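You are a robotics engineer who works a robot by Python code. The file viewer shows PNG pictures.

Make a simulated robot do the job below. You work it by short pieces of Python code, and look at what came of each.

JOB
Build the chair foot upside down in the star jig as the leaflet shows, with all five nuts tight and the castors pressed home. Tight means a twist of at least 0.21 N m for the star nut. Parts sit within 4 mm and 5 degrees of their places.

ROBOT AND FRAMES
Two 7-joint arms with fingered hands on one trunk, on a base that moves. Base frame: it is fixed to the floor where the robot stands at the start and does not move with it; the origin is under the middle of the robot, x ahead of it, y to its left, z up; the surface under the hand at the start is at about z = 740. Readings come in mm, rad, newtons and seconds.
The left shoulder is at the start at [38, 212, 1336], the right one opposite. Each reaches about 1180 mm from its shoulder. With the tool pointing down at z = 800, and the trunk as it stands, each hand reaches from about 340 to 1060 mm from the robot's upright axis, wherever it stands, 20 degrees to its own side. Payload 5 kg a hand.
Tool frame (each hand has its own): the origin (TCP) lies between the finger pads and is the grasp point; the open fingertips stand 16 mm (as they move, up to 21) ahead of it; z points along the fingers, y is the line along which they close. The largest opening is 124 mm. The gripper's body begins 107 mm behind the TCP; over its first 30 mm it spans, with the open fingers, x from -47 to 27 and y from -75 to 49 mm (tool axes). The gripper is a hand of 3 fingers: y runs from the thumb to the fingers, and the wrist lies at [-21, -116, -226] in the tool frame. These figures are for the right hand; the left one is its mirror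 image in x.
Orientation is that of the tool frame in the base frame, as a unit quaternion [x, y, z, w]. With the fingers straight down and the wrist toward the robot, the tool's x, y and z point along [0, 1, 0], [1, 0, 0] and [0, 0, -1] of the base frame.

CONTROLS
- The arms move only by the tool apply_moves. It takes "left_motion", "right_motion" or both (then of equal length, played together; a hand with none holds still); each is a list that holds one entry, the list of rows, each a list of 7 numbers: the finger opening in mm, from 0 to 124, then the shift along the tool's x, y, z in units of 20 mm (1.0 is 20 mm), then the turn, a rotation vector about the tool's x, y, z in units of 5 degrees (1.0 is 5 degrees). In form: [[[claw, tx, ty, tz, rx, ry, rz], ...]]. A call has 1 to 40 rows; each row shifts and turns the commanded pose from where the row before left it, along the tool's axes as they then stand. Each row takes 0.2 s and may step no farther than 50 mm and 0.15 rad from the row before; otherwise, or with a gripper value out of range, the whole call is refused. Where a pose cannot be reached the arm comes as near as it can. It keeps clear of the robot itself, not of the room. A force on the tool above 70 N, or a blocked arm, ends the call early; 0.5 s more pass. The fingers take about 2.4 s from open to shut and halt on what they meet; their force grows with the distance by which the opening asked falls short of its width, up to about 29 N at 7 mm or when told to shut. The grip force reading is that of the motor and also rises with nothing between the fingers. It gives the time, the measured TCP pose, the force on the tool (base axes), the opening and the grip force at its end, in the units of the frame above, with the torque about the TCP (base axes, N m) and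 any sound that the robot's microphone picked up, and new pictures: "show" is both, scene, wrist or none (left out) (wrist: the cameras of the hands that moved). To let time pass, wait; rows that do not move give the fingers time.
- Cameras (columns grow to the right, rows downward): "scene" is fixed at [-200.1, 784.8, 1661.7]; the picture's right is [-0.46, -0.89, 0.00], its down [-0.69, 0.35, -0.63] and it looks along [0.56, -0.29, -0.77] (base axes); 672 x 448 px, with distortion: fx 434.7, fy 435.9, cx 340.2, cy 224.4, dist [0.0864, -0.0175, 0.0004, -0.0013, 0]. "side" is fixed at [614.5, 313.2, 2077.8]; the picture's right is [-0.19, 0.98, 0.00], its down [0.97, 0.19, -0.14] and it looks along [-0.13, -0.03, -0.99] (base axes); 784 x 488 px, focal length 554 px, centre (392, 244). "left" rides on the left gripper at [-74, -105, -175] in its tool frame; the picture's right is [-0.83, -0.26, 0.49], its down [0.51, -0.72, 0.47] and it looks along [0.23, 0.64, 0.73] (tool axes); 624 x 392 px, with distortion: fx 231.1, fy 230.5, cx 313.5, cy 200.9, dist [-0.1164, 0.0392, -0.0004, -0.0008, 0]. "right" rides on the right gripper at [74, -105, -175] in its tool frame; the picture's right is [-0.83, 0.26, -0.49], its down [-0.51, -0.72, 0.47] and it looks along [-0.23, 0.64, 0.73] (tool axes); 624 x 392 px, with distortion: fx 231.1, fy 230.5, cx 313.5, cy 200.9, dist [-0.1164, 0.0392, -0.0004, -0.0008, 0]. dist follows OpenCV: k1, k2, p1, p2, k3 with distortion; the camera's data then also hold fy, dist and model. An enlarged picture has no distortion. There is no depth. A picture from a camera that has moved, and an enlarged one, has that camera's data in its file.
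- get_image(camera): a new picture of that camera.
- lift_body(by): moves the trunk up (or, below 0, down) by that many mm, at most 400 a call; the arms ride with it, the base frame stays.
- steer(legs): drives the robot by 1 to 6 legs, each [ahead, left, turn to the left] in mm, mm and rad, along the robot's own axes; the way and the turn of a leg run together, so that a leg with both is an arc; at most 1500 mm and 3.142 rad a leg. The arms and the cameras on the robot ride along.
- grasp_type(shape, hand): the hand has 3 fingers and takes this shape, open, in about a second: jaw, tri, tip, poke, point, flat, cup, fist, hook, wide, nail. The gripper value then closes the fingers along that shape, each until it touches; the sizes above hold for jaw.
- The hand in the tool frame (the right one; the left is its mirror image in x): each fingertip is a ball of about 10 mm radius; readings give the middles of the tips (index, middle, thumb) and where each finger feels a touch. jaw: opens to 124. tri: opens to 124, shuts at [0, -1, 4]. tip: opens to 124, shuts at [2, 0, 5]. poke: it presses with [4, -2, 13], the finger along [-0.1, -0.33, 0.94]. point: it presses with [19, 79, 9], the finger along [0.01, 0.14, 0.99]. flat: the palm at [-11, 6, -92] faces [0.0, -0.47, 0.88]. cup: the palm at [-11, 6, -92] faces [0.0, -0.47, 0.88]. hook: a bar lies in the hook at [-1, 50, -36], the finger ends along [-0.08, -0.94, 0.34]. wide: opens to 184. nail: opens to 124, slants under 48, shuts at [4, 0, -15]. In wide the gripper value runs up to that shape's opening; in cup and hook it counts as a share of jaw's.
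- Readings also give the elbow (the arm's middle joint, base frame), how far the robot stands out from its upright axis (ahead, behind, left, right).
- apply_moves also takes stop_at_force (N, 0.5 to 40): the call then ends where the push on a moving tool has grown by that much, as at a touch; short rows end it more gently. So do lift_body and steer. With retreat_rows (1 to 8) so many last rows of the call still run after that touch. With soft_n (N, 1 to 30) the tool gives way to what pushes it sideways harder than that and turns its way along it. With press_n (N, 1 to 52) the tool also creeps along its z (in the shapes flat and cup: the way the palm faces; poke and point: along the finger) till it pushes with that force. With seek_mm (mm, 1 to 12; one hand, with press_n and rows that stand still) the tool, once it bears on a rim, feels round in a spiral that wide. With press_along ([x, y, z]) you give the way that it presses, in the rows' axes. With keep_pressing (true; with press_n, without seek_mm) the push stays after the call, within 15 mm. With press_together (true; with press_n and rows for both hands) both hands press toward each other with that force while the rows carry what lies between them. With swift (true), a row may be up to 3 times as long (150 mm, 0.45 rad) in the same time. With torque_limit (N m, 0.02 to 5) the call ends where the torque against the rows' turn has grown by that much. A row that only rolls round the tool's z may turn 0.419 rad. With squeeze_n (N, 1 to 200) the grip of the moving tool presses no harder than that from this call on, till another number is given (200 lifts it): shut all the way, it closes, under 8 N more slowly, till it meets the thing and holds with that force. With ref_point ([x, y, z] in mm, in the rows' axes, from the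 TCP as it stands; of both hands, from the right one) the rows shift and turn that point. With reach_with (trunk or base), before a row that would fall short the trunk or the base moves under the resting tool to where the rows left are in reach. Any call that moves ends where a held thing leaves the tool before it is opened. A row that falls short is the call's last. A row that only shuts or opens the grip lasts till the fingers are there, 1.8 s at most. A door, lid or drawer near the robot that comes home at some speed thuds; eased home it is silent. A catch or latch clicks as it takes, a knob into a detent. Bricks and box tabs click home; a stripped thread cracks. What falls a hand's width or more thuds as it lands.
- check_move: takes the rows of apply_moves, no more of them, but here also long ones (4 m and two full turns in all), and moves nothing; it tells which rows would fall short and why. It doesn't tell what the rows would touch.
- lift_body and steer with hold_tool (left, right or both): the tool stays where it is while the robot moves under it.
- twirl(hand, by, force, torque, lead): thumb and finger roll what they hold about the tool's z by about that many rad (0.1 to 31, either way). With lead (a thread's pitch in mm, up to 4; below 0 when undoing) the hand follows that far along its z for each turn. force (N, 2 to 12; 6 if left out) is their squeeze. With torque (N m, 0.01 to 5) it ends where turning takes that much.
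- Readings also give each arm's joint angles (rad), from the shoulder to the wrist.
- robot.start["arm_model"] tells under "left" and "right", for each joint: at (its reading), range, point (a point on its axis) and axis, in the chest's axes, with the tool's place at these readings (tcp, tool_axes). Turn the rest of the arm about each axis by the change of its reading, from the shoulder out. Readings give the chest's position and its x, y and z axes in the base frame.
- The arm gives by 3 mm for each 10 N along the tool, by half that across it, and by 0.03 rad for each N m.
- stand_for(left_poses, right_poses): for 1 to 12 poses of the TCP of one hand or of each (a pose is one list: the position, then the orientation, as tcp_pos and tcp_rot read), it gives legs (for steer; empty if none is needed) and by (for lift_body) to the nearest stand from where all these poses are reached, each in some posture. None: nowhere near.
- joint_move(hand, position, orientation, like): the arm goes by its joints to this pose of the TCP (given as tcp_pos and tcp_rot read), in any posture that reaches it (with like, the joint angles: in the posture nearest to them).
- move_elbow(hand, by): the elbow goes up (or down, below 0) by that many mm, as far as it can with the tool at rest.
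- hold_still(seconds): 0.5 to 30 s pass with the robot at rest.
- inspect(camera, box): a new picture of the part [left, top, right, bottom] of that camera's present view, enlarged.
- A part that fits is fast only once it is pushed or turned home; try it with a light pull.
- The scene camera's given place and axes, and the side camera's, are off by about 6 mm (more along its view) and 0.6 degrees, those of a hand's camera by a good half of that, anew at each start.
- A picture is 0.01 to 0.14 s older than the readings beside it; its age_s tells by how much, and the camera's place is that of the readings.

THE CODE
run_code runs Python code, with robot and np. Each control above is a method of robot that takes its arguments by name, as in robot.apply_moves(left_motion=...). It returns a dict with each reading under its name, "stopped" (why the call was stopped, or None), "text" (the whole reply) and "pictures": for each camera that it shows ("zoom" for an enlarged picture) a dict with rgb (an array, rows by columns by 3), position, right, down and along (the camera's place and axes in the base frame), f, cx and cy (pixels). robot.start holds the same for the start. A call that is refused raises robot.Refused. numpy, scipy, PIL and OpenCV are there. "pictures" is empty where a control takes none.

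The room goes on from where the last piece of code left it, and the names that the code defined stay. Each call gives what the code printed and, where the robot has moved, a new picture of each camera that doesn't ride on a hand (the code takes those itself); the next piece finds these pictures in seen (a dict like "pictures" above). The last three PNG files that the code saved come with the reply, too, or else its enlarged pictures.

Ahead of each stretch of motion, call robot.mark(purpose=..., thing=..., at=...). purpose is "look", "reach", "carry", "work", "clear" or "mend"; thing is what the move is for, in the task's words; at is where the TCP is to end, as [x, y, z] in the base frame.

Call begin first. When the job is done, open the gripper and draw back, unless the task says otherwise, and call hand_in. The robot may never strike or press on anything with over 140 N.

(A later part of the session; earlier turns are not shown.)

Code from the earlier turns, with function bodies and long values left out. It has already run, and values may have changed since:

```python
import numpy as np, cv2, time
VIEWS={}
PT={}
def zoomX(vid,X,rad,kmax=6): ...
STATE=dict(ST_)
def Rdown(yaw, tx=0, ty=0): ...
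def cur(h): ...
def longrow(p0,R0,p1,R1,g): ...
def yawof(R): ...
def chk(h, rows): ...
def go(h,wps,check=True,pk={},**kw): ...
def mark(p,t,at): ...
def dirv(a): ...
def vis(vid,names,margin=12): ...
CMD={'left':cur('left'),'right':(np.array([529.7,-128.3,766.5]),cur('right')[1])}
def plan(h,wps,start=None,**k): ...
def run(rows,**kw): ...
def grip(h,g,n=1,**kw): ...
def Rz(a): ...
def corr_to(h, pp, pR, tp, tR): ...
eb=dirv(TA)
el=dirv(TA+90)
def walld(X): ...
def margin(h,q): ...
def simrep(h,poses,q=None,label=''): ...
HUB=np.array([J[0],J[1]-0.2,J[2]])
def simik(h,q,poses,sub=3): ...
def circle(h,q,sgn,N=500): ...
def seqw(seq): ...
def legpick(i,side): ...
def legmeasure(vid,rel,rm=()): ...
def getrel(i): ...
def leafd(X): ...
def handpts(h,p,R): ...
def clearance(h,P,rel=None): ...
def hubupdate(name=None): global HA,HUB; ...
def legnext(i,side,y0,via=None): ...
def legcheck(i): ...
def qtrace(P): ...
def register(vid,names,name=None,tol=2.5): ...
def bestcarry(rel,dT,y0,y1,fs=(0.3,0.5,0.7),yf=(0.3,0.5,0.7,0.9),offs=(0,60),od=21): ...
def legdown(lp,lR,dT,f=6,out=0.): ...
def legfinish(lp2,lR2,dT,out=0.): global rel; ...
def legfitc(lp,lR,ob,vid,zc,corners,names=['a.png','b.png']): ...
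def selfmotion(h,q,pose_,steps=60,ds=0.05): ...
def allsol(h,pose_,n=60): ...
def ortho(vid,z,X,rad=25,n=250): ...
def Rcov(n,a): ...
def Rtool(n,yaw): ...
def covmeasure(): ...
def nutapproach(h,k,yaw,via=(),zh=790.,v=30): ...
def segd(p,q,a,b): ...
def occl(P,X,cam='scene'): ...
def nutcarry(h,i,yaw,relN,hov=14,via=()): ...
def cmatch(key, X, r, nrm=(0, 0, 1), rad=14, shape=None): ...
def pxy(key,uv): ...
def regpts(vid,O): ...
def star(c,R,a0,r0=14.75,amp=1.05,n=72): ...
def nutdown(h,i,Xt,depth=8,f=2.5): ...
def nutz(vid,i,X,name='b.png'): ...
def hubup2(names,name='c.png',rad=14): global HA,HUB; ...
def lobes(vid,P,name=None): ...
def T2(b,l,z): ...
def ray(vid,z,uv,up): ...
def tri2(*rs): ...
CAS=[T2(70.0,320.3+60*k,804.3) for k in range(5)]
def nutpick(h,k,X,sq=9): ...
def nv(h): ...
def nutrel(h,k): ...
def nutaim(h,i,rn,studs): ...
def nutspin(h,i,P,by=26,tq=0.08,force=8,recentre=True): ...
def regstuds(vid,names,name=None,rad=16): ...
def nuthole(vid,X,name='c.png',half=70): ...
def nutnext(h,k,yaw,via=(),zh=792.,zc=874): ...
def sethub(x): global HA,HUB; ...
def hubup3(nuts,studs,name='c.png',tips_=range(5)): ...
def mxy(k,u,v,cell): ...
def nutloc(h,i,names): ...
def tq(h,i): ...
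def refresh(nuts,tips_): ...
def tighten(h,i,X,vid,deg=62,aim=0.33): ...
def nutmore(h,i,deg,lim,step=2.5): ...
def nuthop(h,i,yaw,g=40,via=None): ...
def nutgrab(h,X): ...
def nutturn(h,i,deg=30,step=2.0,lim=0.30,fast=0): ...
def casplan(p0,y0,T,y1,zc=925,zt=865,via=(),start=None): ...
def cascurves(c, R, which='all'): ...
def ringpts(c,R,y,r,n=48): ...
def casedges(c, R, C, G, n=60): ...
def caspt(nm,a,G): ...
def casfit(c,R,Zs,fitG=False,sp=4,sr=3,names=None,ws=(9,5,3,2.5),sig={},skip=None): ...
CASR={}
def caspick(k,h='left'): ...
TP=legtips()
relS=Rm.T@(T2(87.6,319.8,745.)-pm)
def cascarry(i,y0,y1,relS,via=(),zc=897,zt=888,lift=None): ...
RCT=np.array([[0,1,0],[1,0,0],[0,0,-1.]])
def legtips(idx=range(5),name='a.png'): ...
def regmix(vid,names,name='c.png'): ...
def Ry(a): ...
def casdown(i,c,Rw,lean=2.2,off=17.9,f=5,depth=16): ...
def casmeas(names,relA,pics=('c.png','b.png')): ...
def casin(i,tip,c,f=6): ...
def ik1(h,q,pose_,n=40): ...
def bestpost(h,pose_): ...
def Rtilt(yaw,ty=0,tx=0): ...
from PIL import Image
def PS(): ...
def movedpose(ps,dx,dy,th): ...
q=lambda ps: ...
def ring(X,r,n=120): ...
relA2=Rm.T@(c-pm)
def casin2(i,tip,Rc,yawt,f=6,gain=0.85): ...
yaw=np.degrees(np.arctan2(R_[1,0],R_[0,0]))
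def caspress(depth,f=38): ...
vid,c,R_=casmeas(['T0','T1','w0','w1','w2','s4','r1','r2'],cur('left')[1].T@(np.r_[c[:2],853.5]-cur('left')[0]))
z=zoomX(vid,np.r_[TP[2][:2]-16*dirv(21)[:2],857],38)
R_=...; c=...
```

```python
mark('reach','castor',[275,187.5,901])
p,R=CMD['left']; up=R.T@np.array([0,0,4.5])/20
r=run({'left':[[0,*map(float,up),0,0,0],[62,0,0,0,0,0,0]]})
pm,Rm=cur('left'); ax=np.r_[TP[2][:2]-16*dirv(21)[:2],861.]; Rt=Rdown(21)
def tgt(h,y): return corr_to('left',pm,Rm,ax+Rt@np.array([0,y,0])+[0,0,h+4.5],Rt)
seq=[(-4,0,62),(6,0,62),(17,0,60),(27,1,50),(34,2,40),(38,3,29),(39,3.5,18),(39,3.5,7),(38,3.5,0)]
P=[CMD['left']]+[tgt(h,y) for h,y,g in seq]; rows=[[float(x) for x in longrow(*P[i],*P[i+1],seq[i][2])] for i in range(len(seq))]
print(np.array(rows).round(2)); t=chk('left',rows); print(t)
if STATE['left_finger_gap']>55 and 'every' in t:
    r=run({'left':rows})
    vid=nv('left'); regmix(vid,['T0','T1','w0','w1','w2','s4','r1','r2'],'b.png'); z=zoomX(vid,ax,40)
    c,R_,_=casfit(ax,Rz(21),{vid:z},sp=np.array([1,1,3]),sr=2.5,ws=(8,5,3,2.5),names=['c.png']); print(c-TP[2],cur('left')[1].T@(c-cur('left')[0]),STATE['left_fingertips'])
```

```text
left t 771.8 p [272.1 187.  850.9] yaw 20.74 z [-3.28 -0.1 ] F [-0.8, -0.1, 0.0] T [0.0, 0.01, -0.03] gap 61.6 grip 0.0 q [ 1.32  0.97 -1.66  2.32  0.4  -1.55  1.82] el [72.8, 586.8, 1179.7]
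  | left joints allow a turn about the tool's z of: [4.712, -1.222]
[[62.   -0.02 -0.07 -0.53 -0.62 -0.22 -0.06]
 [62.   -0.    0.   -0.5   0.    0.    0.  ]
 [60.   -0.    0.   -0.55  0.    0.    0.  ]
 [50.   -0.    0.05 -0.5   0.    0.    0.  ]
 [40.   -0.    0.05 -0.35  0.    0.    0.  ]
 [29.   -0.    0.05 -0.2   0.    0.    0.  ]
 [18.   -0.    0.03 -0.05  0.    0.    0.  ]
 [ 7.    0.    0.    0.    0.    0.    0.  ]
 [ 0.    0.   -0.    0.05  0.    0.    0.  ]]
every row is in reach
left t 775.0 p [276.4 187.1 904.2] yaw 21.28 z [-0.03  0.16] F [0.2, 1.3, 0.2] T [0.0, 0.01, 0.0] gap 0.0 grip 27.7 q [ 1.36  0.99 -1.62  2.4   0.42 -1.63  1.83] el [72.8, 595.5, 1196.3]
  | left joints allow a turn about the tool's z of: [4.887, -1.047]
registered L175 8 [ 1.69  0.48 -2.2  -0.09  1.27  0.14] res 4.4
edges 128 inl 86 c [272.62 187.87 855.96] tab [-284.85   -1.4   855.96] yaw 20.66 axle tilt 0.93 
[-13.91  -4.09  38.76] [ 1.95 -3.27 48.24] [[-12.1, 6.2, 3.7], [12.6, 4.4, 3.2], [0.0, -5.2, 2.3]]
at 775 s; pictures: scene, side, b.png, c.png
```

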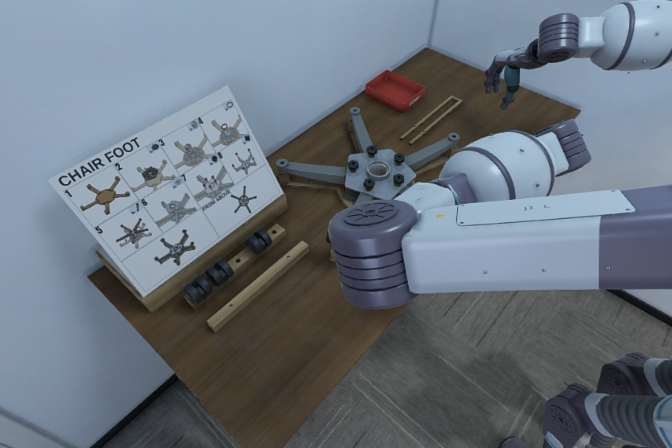

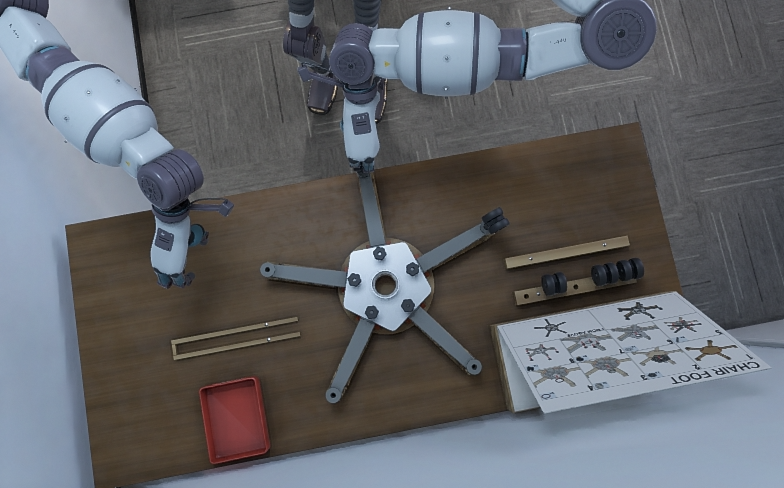

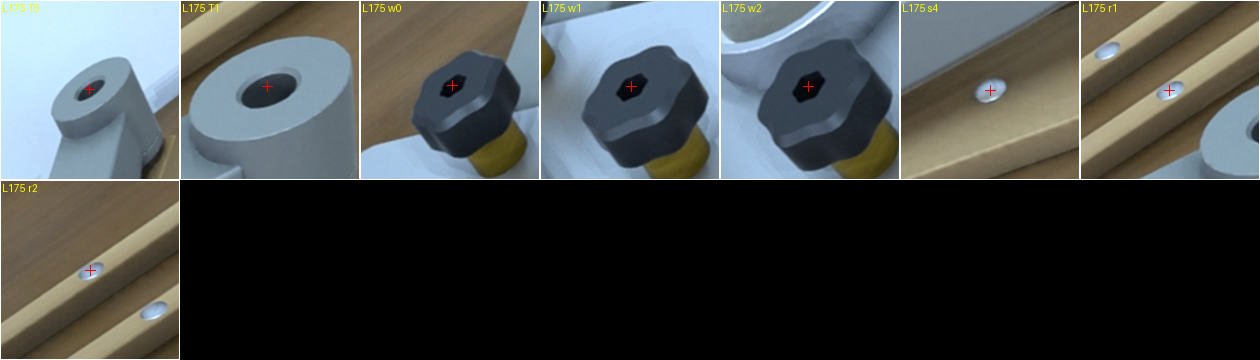

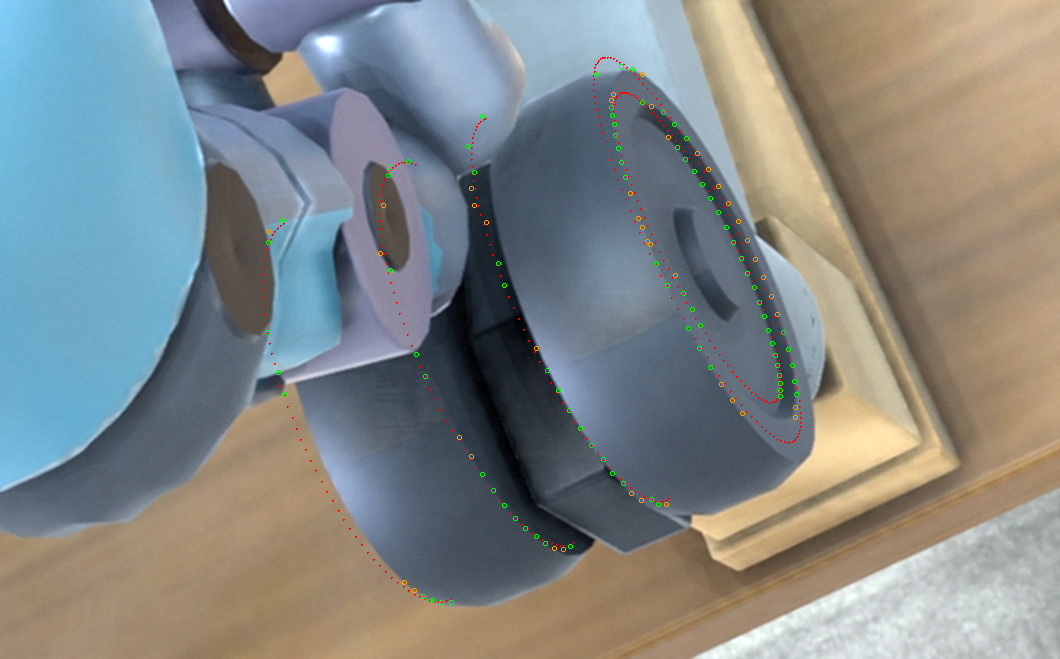

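```python
import io,contextlib
def casmulti(vid,z,starts,name='c.png',sp=np.array([2,2,3]),sr=3):
    out=[]
    for c0,R0 in starts:
        b=io.StringIO()
        with contextlib.redirect_stdout(b): c,R,_=casfit(c0,R0,{vid:z},sp=sp,sr=sr,ws=(10,6,3,2.5))
        s=b.getvalue().split(); out.append((int(s[3]),int(s[1]),c,R))
    out.sort(key=lambda o:-o[0]); print([(o[0],o[1]) for o in out])
    c,R,_=casfit(out[0][2],out[0][3],{vid:z},sp=sp,sr=sr,ws=(3,2.5),names=[name]); return c,R
c,R_=casmulti(vid,z,[(np.r_[TP[2][:2]-o*dirv(y)[:2],zz],Rz(y)) for zz in(853,856,859) for y in(17,21,25) for o in (16,18.5)])
print(c-TP[2],cur('left')[1].T@(c-cur('left')[0]))
```

```text
[(169, 178), (169, 178), (169, 182), (168, 178), (168, 182), (168, 178), (168, 181), (167, 179), (164, 173), (143, 157), (91, 124), (89, 118), (89, 122), (88, 110), (84, 115), (84, 123), (79, 112), (77, 117)]
edges 179 inl 168 c [272.28 187.04 853.28] tab [-285.47   -2.05  853.28] yaw 18.39 axle tilt -0.16 
[-14.25  -4.91  36.08] [ 1.3  -3.89 50.92]
at 775 s; pictures: c.png
```

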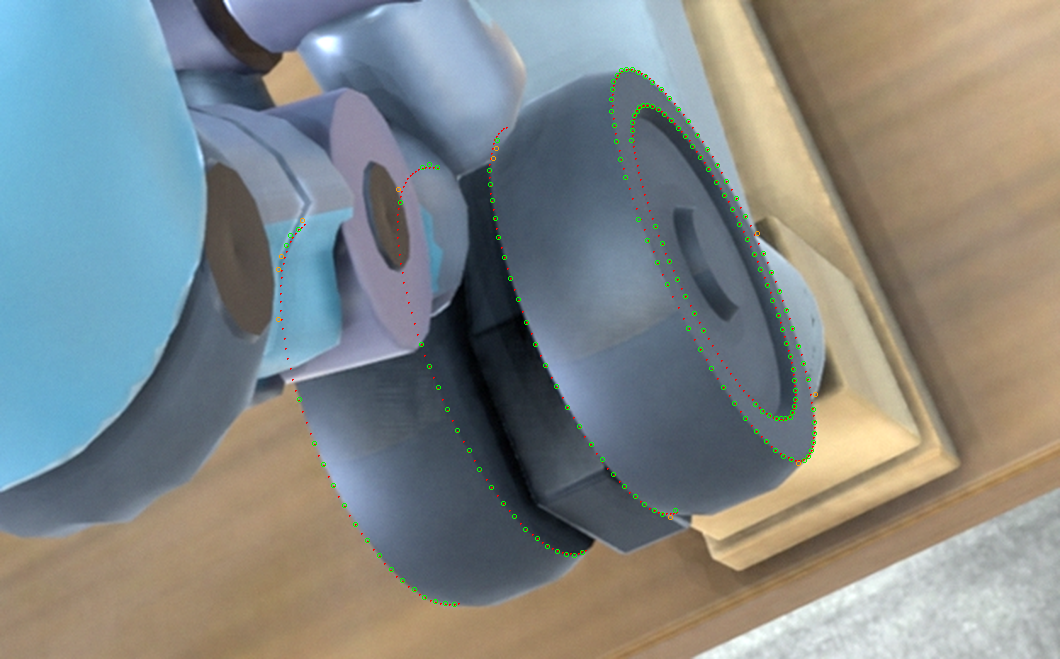

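```python
pm,Rm=cur('left'); yc_=18.4; Rt=Rdown(19.5)
X=c+Rt@np.array([0,-4.,0]); a,Ra=corr_to('left',pm,Rm,np.r_[X[:2],895.5],Rt); mark('reach','castor',np.r_[X[:2],891])
r=go('left',[(a,Ra,None,2),(a-[0,0,9],Ra,None)],pk=dict(v=5,acc=0.7),stop_at_force=5)
print(STATE['left_fingertips'])
vid=nv('left'); regmix(vid,['T0','T1','w0','w1','w2','s4','r1','r2'],'b.png'); z=zoomX(vid,c,40)
c2,R2,_=casfit(c,R_,{vid:z},sp=np.array([1,1,2]),sr=2.5,ws=(6,3,2.5),names=['c.png']); print(c2-TP[2],cur('left')[1].T@(c2-cur('left')[0]))
```

```text
STOPPED: stopped in row 5 (left hand): the force on the tool changed by as much as was asked; the commanded pose now lies on the row's line, as far along as the tool got
left t 776.6 p [268.7 185.7 893.9] yaw 19.54 z [ 0.53 -0.24] F [0.2, 0.0, 1.1] T [0.01, -0.05, -0.01] gap 0.0 grip 28.4 q [ 1.35  1.   -1.65  2.4   0.38 -1.59  1.82] el [67.5, 596.8, 1195.3]
  | left joints allow a turn about the tool's z of: [4.887, -1.047] | heard: snap | stopped in row 5 (left hand): the force on the tool changed by as much as was asked; the commanded pose now lies on the row's line, as far along as the tool got
[[-12.8, 5.8, 3.5], [15.9, -0.9, 0.8], [-1.3, -1.3, 0.9]]
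registered L176 8 [ 2.49  0.57  0.02 -0.04  1.17  0.27] res 5.2
edges 175 inl 166 c [273.16 187.08 853.3 ] tab [-284.64   -2.33  853.3 ] yaw 18.55 axle tilt -0.24 
[-13.37  -4.87  36.1 ] [ 0.1   4.36 40.63]
at 777 s; pictures: scene, side, b.png, c.png
```

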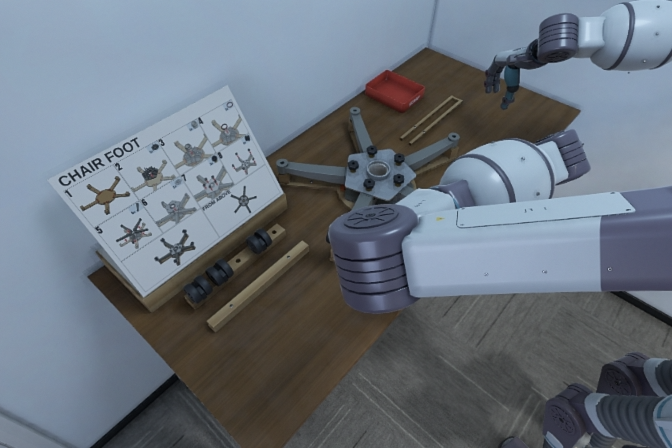

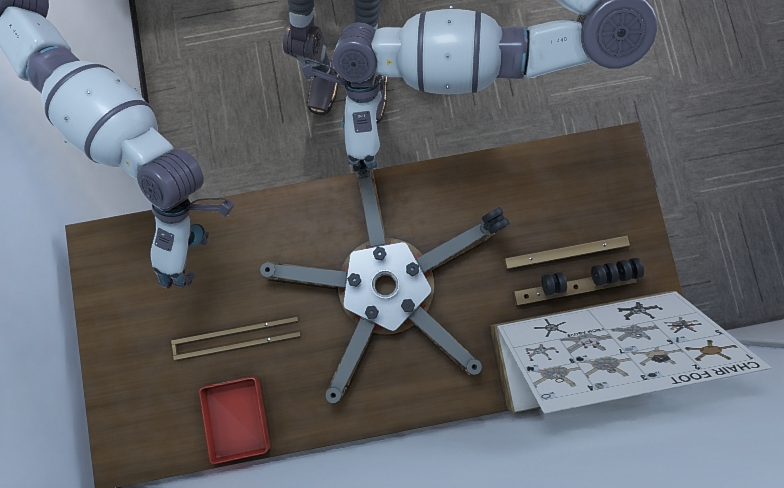

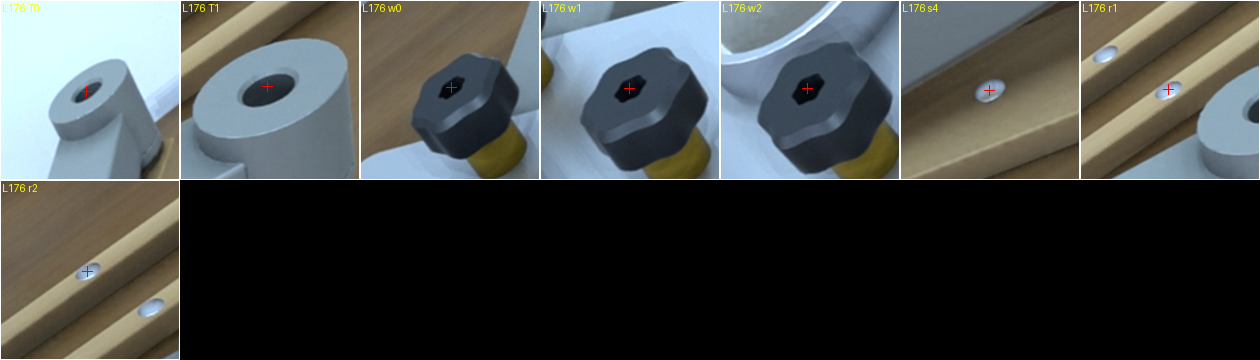

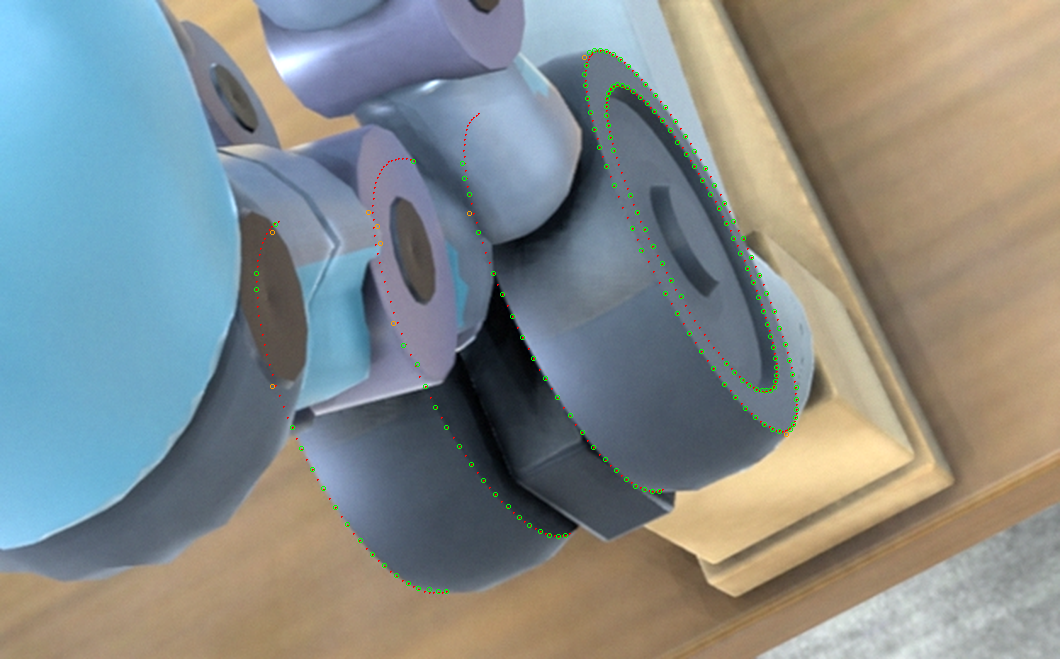

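```python
STATE.pop('heard',None); pm,Rm=cur('left'); mark('work','castor',pm-[0,0,3])
r=grip('left',0,5,press_n=22,press_along=[0,0.15,1]); print(r.get('heard'),cur('left')[0]-pm,STATE['left_fingertips'])
vid=nv('left'); regmix(vid,['T0','T1','w0','w1','w2','s4','r1','r2'],'b.png'); z=zoomX(vid,c,40)
c3,R3,_=casfit(c2,R2,{vid:z},sp=np.array([1,1,2]),sr=2.5,ws=(8,5,3,2.5),names=['c.png']); print(c3-TP[2],cur('left')[1].T@(c3-cur('left')[0]))
```

```text
left t 777.8 p [273.7 185.7 892. ] yaw 19.64 z [ 1.42 -0.58] F [5.1, 2.8, 20.9] T [-0.22, -0.36, 0.12] gap 0.0 grip 27.8 q [ 1.34  1.   -1.65  2.39  0.35 -1.58  1.83] el [63.4, 593.4, 1193.7]
  | left_mean force: [3.48, 1.24, 16.36] | left_touch: [[-12.5, 5.9, 11.2], -, -] | right_mean force: [-0.26, 0.3, -0.1] | left joints allow a turn about the tool's z of: [4.887, -1.047]
None [ 5.   0.  -1.9] [[-12.4, 6.5, 4.9], [15.9, -0.9, 0.8], [-0.3, -0.6, 1.4]]
registered L177 8 [ 2.58 -0.83 -1.46 -0.33  1.19  0.2 ] res 6.5
edges 177 inl 170 c [273.15 187.04 853.24] tab [-284.66   -2.36  853.24] yaw 18.61 axle tilt -0.23 
[-13.38  -4.91  36.04] [ 2.14 -0.84 38.72]
at 778 s; pictures: scene, side, b.png, c.png
```

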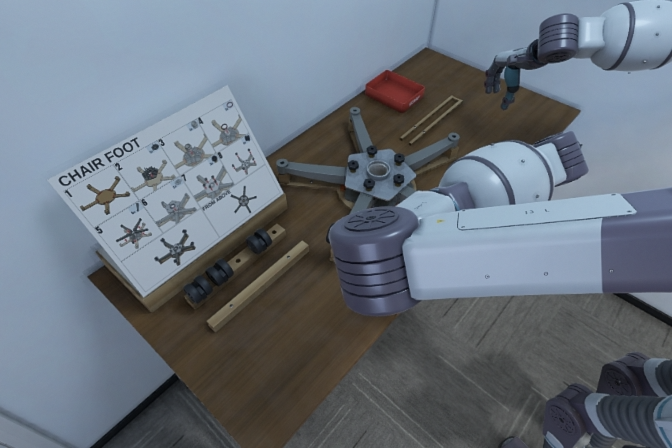

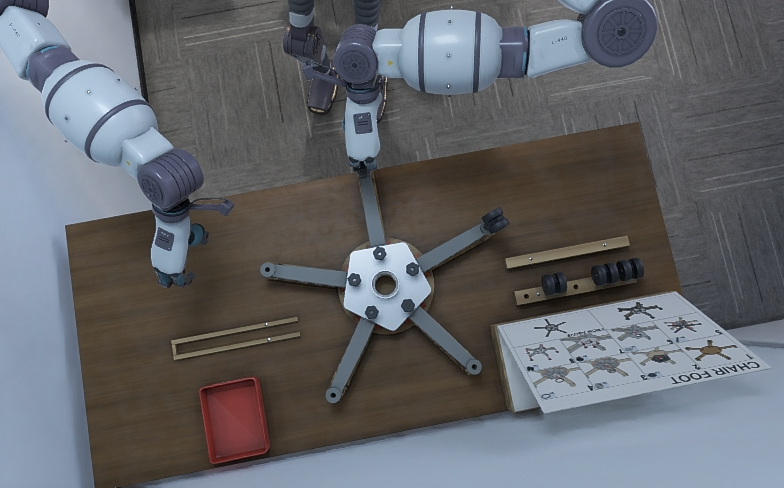

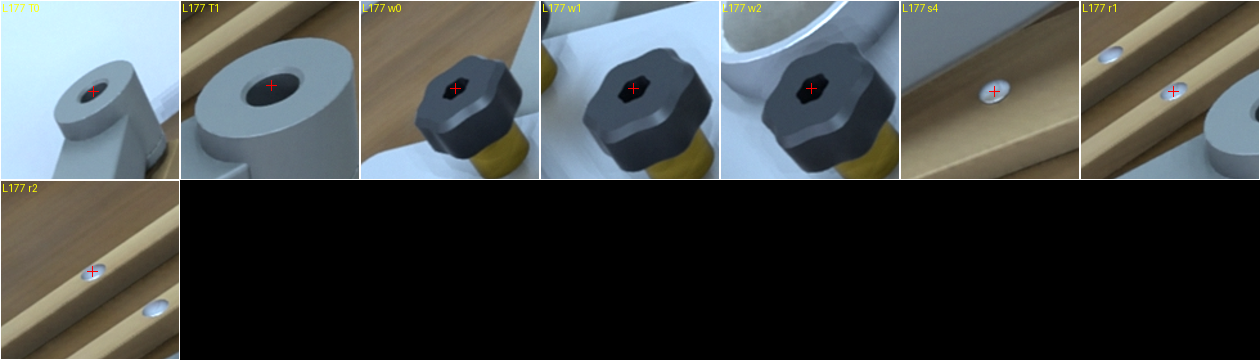

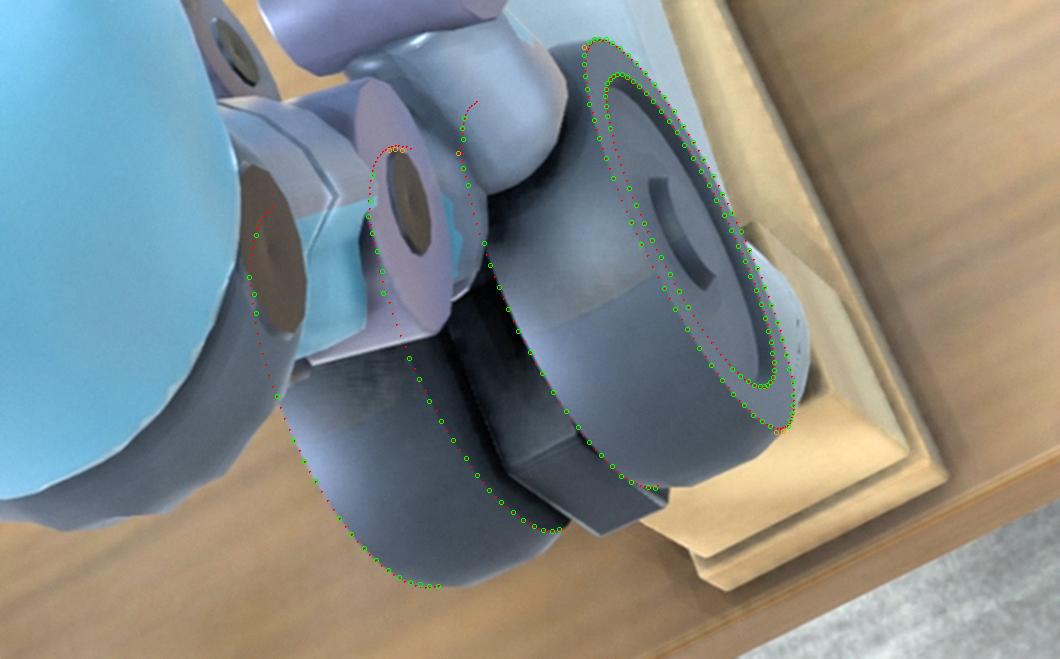

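```python
DONE={3:'snap',2:'snap'}; CASH={2:(c3,R3)}
pm,Rm=cur('left'); Rt=Rdown(21.4); tp=CAS[4]-Rt@np.array([0,0.8,5.3])+[0,0,46]
off=np.array([0,0,-6.3])   # give of the arm under 21 N: the true aim lies this much below the reading
p0=pm; tpc=tp-off
wl=[(p0+[-2,0,22],None,None,15),(np.r_[p0[:2]+[5,60],935],Rt,30,60),(np.r_[tp[:2]-25*eb[:2]-90*el[:2],930],Rt,63,70),(tpc+[0,0,30]-4*eb,Rt,63,20),(tpc,Rt,63)]
rl,PL=plan('left',wl,v=42,acc=0.25); print(len(rl),chk('left',rl),clearance('left',PL)); simrep('left',PL)
pr,Rr=cur('right')
for tr,yw in (([250,-360,950],10),([230,-330,950],20),([300,-380,950],0)):
    rr,PR=plan('right',[(np.array(tr,float),Rdown(yw),None)],v=26,acc=0.25); print(len(rr),chk('right',rr),clearance('right',PR)); simrep('right',PR)
```

```text
21 every row is in reach (19, 'leaflet', 0, 20)
 side wall: elbow 1253 wrist 823; back wall wrist 406; elbow zmin 1197; joint margin 0.08 (j4); err 0.0 end q [ 1.39  1.41 -1.61  1.18  1.56 -0.44  0.22] elbow [ -86.  680. 1286.]
19 every row is in reach (45, 'side', 6, 13)
 side wall: elbow 120 wrist 296; back wall wrist 597; elbow zmin 1166; joint margin 0.13 (j4); err 0.0 end q [ 1.27  1.59 -1.45  2.38  0.68 -0.8   0.97] elbow [-161. -690. 1326.]
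19 every row is in reach (44, 'side', 6, 12)
 side wall: elbow 119 wrist 311; back wall wrist 597; elbow zmin 1166; joint margin 0.10 (j4); err 0.0 end q [ 1.28  1.59 -1.47  2.42  0.73 -0.73  0.81] elbow [-161. -690. 1326.]
18 every row is in reach (44, 'side', 6, 12)
 side wall: elbow 119 wrist 279; back wall wrist 596; elbow zmin 1166; joint margin 0.22 (j4); err 0.0 end q [ 1.28  1.51 -1.41  2.29  0.68 -0.91  1.1 ] elbow [-129. -686. 1308.]
at 778 s; pictures: scene, side
```

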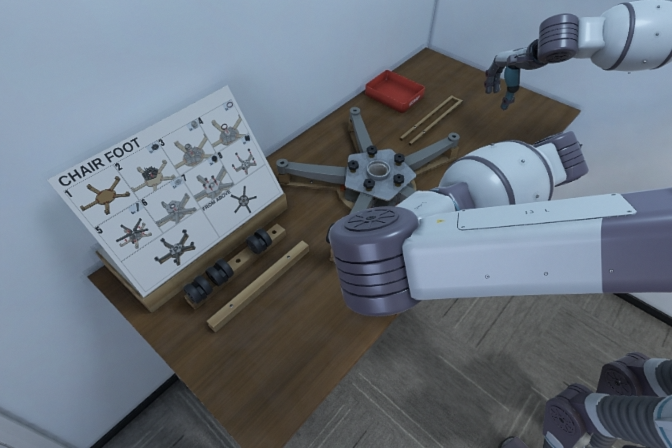

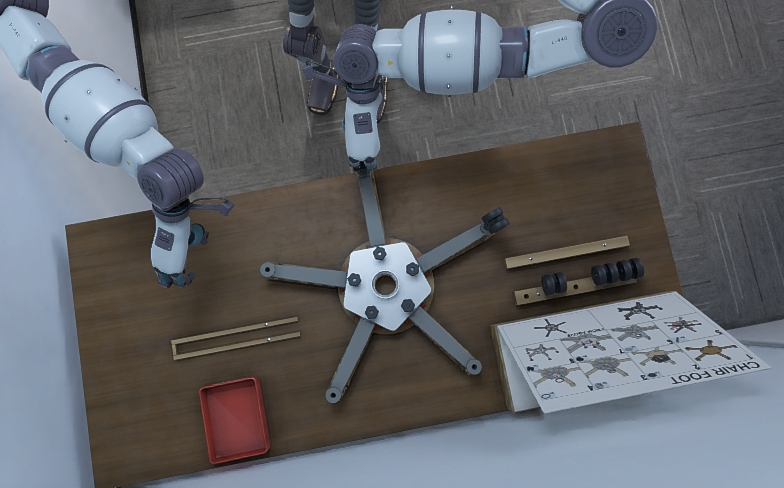

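```python
res=[]
for x in (200,270,340):
  for y in (-200,-260,-320):
    for zz in (800,860,920):
      for yw in (-15,10):
        tr=np.array([x,y,zz],float); rr,PR=plan('right',[(np.r_[pr[:2]*0.5+tr[:2]*0.5,max(zz,900)],None,None,80),(tr,Rdown(yw),None)],v=50,acc=0.5)
        o=simik('right',STATE['right_joint angles'],PR); ew=min(walld(x_[1][3])[0] for x_ in o); m=min(margin('right',x_[0])[0] for x_ in o)
        res.append((round(ew),round(walld(o[-1][1][3])[0]),round(m,2),x,y,zz,yw,o[-1][1][3].round()))
res.sort(key=lambda r:-r[0])
for r_ in res[:25]: print(r_)
print(walld(np.array(STATE['right_elbow'])))
```

```text
(161, 161, np.float64(0.39), 340, -200, 800, -15, array([  48., -581., 1140.]))
(156, 156, np.float64(0.25), 270, -200, 800, -15, array([  20., -598., 1140.]))
(155, 155, np.float64(0.13), 200, -200, 800, -15, array([  -6., -610., 1139.]))
(151, 151, np.float64(0.3), 340, -200, 860, -15, array([  51., -591., 1164.]))
(146, 146, np.float64(0.16), 270, -200, 860, -15, array([  24., -607., 1164.]))
(145, 145, np.float64(0.03), 200, -200, 860, -15, array([  -2., -619., 1162.]))
(144, 144, np.float64(0.41), 340, -200, 800, 10, array([  28., -608., 1171.]))
(144, 144, np.float64(0.39), 340, -260, 800, -15, array([  12., -614., 1167.]))
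(143, 143, np.float64(0.23), 340, -200, 920, -15, array([  55., -599., 1188.]))
(141, 141, np.float64(0.08), 200, -200, 920, -15, array([  27., -612., 1181.]))
(140, 140, np.float64(0.27), 270, -200, 800, 10, array([  -3., -625., 1176.]))
(140, 140, np.float64(0.26), 270, -260, 800, -15, array([ -19., -631., 1174.]))
(139, 139, np.float64(0.14), 200, -260, 800, -15, array([ -49., -644., 1182.]))
(138, 138, np.float64(0.15), 200, -200, 800, 10, array([ -32., -638., 1180.]))
(138, 138, np.float64(0.08), 270, -200, 920, -15, array([  29., -614., 1188.]))
(135, 135, np.float64(0.32), 340, -200, 860, 10, array([  25., -618., 1195.]))
(135, 135, np.float64(0.31), 340, -260, 860, -15, array([  10., -625., 1192.]))
(133, 133, np.float64(0.43), 340, -260, 800, 10, array([  -8., -634., 1196.]))
(133, 133, np.float64(0.42), 340, -320, 800, -15, array([ -22., -639., 1194.]))
(132, 132, np.float64(0.16), 270, -260, 860, -15, array([ -23., -641., 1200.]))
(131, 131, np.float64(0.03), 200, -260, 860, -15, array([ -54., -654., 1208.]))
(131, 131, np.float64(0.16), 200, -320, 800, -15, array([ -89., -667., 1225.]))
(131, 131, np.float64(0.17), 270, -200, 860, 10, array([  -7., -635., 1201.]))
(131, 131, np.float64(0.28), 270, -320, 800, -15, array([ -57., -655., 1209.]))
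(130, 130, np.float64(0.04), 200, -200, 860, 10, array([ -37., -648., 1206.]))
(np.float64(219.65771471901425), np.float64(959.8122484366625))
at 778 s; pictures: none, as the robot has not moved
```

```python
tr=np.array([345,-200,825.]); rr,PR=plan('right',[(np.array([450,-165,895.]),None,None,80),(tr,Rdown(-15),None)],v=17,acc=0.25); print(len(rr),chk('right',rr),clearance('right',PR)); simrep('right',PR)
mark('reach','castor',tp); r=run({'left':rl,'right':rr})
vid=nv('left'); z=zoomX(vid,CAS[4],44); c,R_,_=casfit(CAS[4],CASR[4],{vid:z},sp=np.array([4,4,0.6]),sr=2,ws=(12,8,5,3,2.5),names=['c.png']); print(c-CAS[4]); print(walld(np.array(STATE['right_elbow'])))
```

```text
18 every row is in reach (82, 'side', 6, 17)
 side wall: elbow 157 wrist 457; back wall wrist 595; elbow zmin 1150; joint margin 0.36 (j4); err 0.0 end q [ 1.17  0.97 -1.48  2.15  0.33 -1.37  1.61] elbow [  51. -585. 1150.]
left t 782.7 p [396.9 841.  848.9] yaw 21.20 z [-1.3   0.33] F [0.1, 0.0, -0.6] T [-0.02, -0.02, 0.0] gap 60.1 grip 0.1 q [ 1.34  1.4  -1.56  1.16  1.55 -0.47  0.2 ] el [-80.5, 675.4, 1274.9]
right t 782.7 p [ 343.6 -201.   826.1] yaw -14.79 z [-0.16  0.02] F [0.5, 0.3, 0.6] T [-0.01, 0.0, 0.0] gap 58.7 grip 0.0 q [ 1.17  0.97 -1.48  2.15  0.33 -1.37  1.61] el [52.9, -586.0, 1151.8]
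  | left joints allow a turn about the tool's z of: [0.0, 0.0] | right joints allow a turn about the tool's z of: [1.396, -1.222]
edges 182 inl 181 c [396.83 838.78 800.32] tab [ 68.1  559.43 800.32] yaw 21.42 axle tilt -0.41 
[-2.15 -1.66 -0.37]
(np.float64(155.40576058027548), np.float64(1131.4467624172526))
at 783 s; pictures: scene, side, c.png
```

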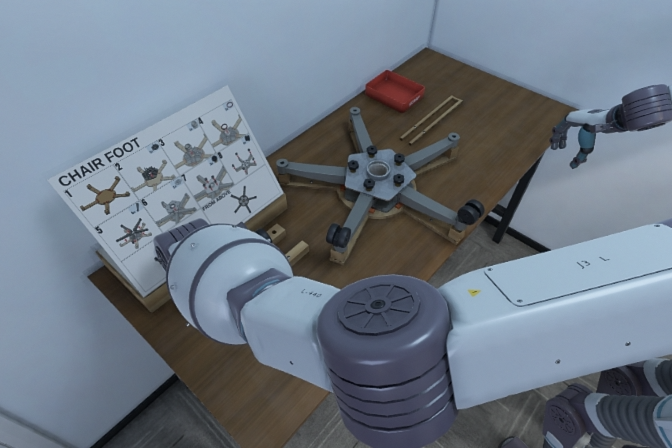

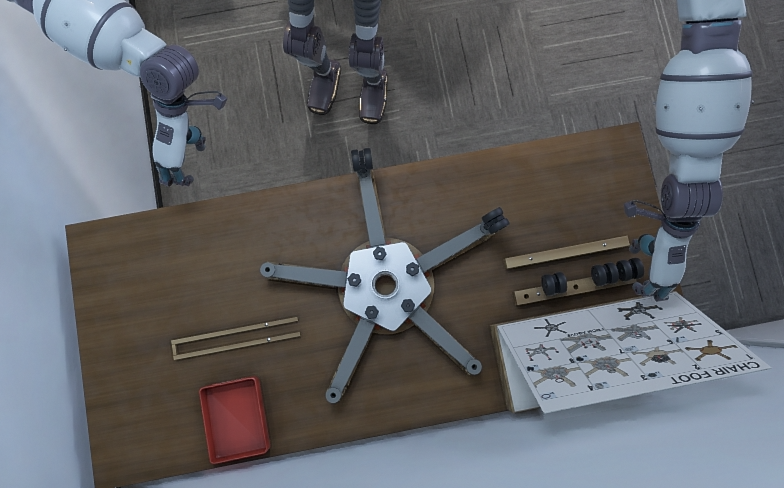

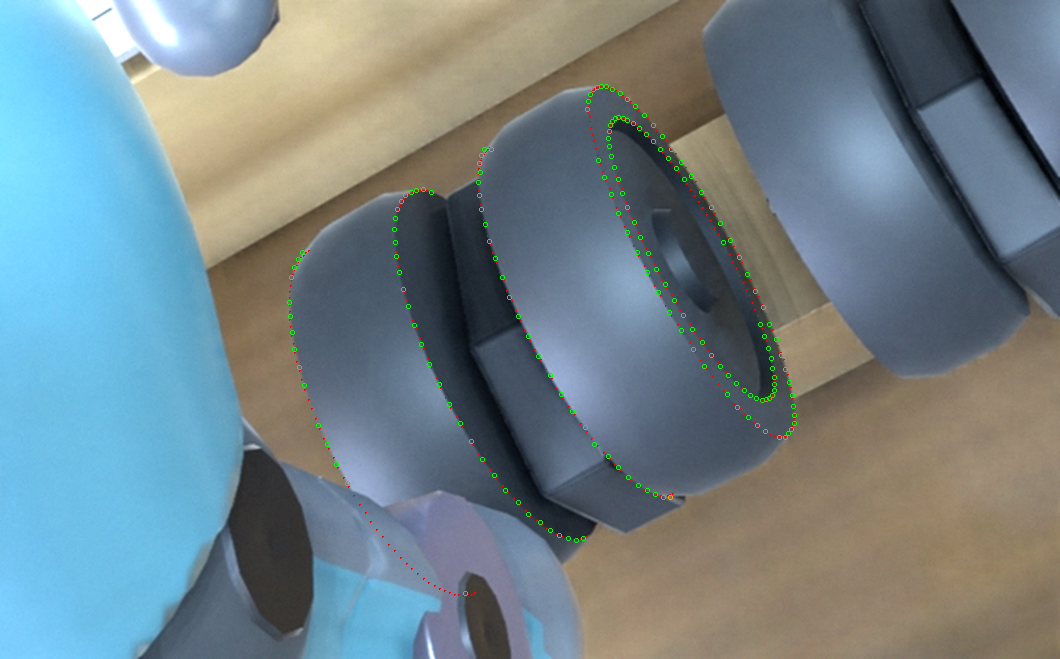

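```python
pm,Rm=cur('left'); CAS4=CAS[4].copy(); CAS[4]=c+Rm@np.array([0,2.0,-1.2]); r=caspick(4); CAS[4]=CAS4
vid=nv('left'); pm,Rm=cur('left'); c0=pm+Rm@np.array([0,-1.9,5])
z=zoomX(vid,c0,40); c,R_,_=casfit(c0,Rm@RCT,{vid:z},sp=np.array([3,3,2]),sr=2,ws=(8,5,3,2.5),names=['c.png']); relA4=Rm.T@(c-pm); print('in tool',relA4); Rg4=Rm.copy(); Rw4=R_.copy()
p,R=CMD['left']; Rt=Rdown(93.4); dz=p[2]-pm[2]; F=np.array(STATE['left_wrist_force'])*[0.2,0.2,0]
tp=np.r_[TP[1][:2],890+dz]-(Rt@relS)*[1,1,0]
w=[(p+F+[0,0,12],None,None,8),(np.r_[(p+F)[:2],915],None,None,50),(np.r_[(0.6*p+0.4*tp)[:2]+[15,0],935],Rdown(50),None,80),(np.r_[(0.15*p+0.85*tp)[:2],920],Rdown(85),None,60),(tp,Rt,None)]
rl,PL=plan('left',w,v=42,acc=0.25); print(tp,chk('left',rl),clearance('left',PL),len(rl)); simrep('left',PL)
print(np.array([np.r_[q[0],yawof(q[1]),np.linalg.norm(q[0][:2]-[352,510]),np.linalg.norm(q[0][:2]-HUB[:2])] for q in PL]).round(0))
```

```text
left t 784.8 p [398.6 839.2 807.4] yaw 21.20 z [-1.3   0.33] F [-0.7, -0.2, 0.1] T [0.0, 0.0, -0.02] gap 60.1 grip 0.0 q [ 1.33  1.35 -1.63  1.1   1.6  -0.39  0.18] el [-64.2, 671.1, 1262.8]
  | left joints allow a turn about the tool's z of: [0.0, 0.0]
left t 786.5 p [399.4 838.6 806.3] yaw 21.04 z [-1.07  0.46] F [4.9, 1.9, -0.3] T [0.04, -0.14, 0.0] gap 39.9 grip 27.7 q [ 1.33  1.35 -1.63  1.1   1.6  -0.39  0.18] el [-62.1, 670.4, 1263.1]
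  | left_mean force: [2.22, 0.93, 0.19] | left_touch: [[-13.4, 24.1, 4.7], [11.5, 24.4, 4.3], [1.0, -24.3, 0.4]] | right_mean force: [0.0, 0.18, -0.17] | left joints allow a turn about the tool's z of: [0.0, 0.0]
[[-12.1, 30.7, 5.1], [12.4, 31.1, 4.6], [1.2, -28.8, 2.5]] castor in tool [ 1.01 -0.24  4.84]
edges 109 inl 87 c [397.55 840.63 797.5 ] tab [ 69.45 560.89 797.5 ] yaw 24.64 axle tilt 0.20 
in tool [ 2.43 -0.87  8.85]
[557.58   4.99 899.37] every row is in reach (1, 'leaflet', 0, 0) 26
 side wall: elbow 837 wrist 418; back wall wrist 404; elbow zmin 1196; joint margin 0.03 (j6); err 0.0 end q [ 1.56  0.12 -1.56  1.1   0.99 -1.98  2.58] elbow [ 276.  234. 1199.]
[[400. 839. 826.  21. 332. 564.]
 [400. 839. 846.  21. 332. 564.]
 [400. 839. 877.  21. 332. 564.]
 [405. 820. 910.  23. 314. 544.]
 [414. 781. 918.  26. 278. 505.]
 [423. 742. 921.  30. 242. 464.]
 [432. 702. 923.  33. 208. 424.]
 [441. 663. 926.  36. 177. 383.]
 [450. 623. 928.  40. 150. 343.]
 [459. 584. 930.  43. 130. 302.]
 [468. 544. 932.  47. 121. 262.]
 [476. 504. 933.  50. 124. 221.]
 [483. 464. 933.  54. 139. 181.]
 [490. 424. 932.  58. 162. 141.]
 [496. 384. 930.  61. 191. 101.]
 [502. 344. 929.  65. 224.  63.]
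 [508. 304. 927.  69. 258.  32.]
 [514. 264. 925.  73. 295.  37.]
 [520. 224. 924.  76. 332.  71.]
 [526. 183. 922.  80. 370. 109.]
 [532. 143. 919.  84. 408. 149.]
 [539. 104. 915.  87. 447. 188.]
 [546.  64. 909.  89. 486. 228.]
 [552.  35. 904.  91. 516. 258.]
 [556.  15. 901.  93. 535. 278.]
 [558.   5. 899.  93. 545. 288.]]
at 787 s; pictures: scene, side, c.png
```

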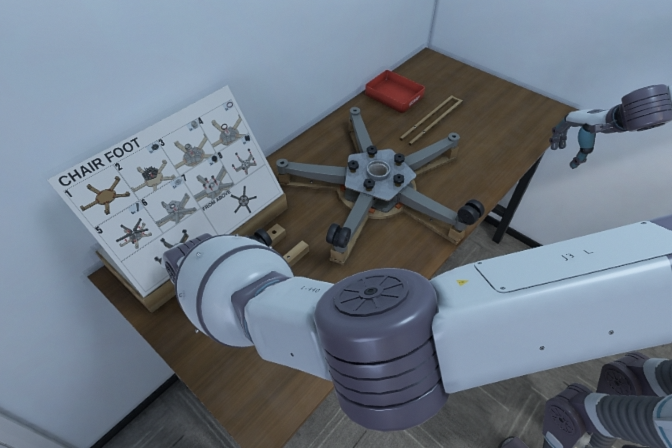

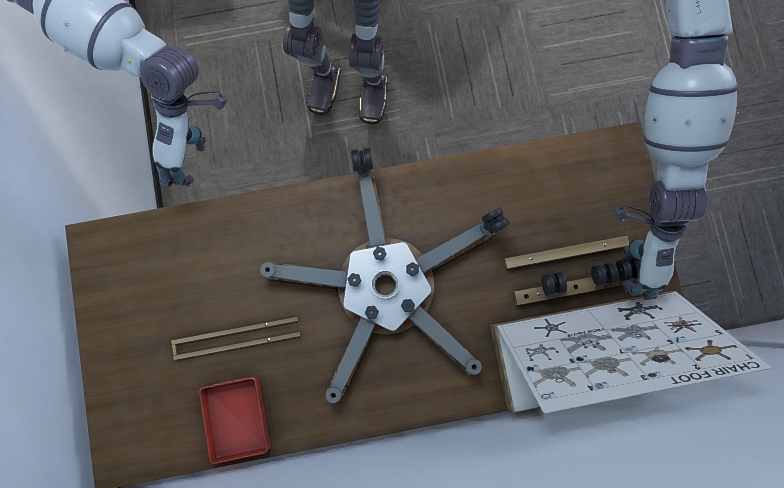

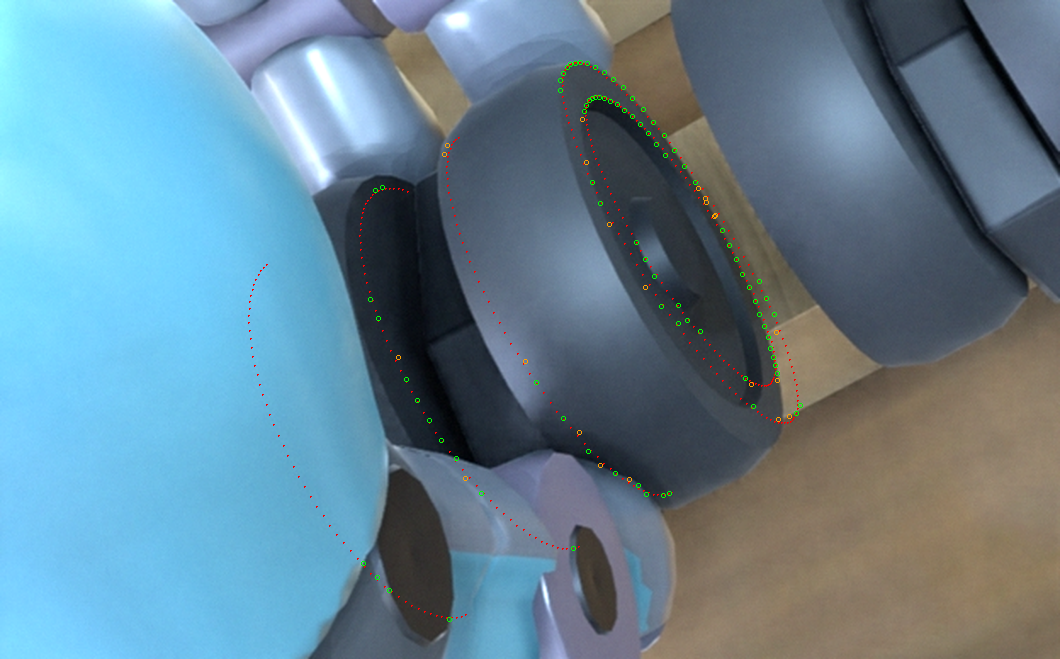

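```python
c,R_=casmulti(vid,z,[(pm+Rm@np.array([x,y,zz]),Rm@RCT) for x in(0,2) for y in(-4,-2) for zz in(3,6)],sp=np.array([3,3,1.5])); relA4=Rm.T@(c-pm); print('in tool',relA4); Rw4=R_.copy()
mark('carry','castor',tp-[0,0,dz]); r=run({'left':rl})
vid=nv('left'); print(vis(vid,list(PT)).keys()); Image.fromarray(np.array(VIEWS[vid]['p']['rgb'],np.uint8)).resize((1248,784),Image.LANCZOS).save('a.png')
```

```text
[(163, 166), (162, 166), (162, 165), (161, 165), (160, 165), (160, 166), (84, 114), (68, 105)]
edges 165 inl 162 c [395.93 839.81 802.47] tab [ 67.63 560.72 802.47] yaw 20.38 axle tilt 0.69 
in tool [ 2.32 -2.75  3.9 ]
left t 792.2 p [551.5   3.6 883.5] yaw 93.32 z [-1.39  0.53] F [-0.6, -0.9, -1.5] T [0.03, -0.01, 0.0] gap 38.1 grip 27.8 q [ 1.6   0.1  -1.66  1.07  1.09 -1.93  2.59] el [278.9, 227.1, 1207.9]
  | left_touch: [[-12.9, 22.3, 4.7], [12.8, 22.6, 4.1], [1.2, -23.6, 1.7]] | left joints allow a turn about the tool's z of: [2.443, -0.524]
dict_keys(['k1', 'l2', 'l3', 'l4', 'n2', 'n3', 'n4', 'n5', 'r1', 'r2', 's0', 's1', 's2', 's3', 's4', 't0', 't1', 't2', 't3', 't4', 'k2', 'l0', 'l1', 'u4', 'v0', 'v1', 'v2', 'v3', 'v4', 'T0', 'w0', 'T1', 'w1', 'T2', 'w2', 'T3', 'w3', 'T4', 'w4', 'Q0'])
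at 792 s; pictures: scene, side, c.png, a.png
```

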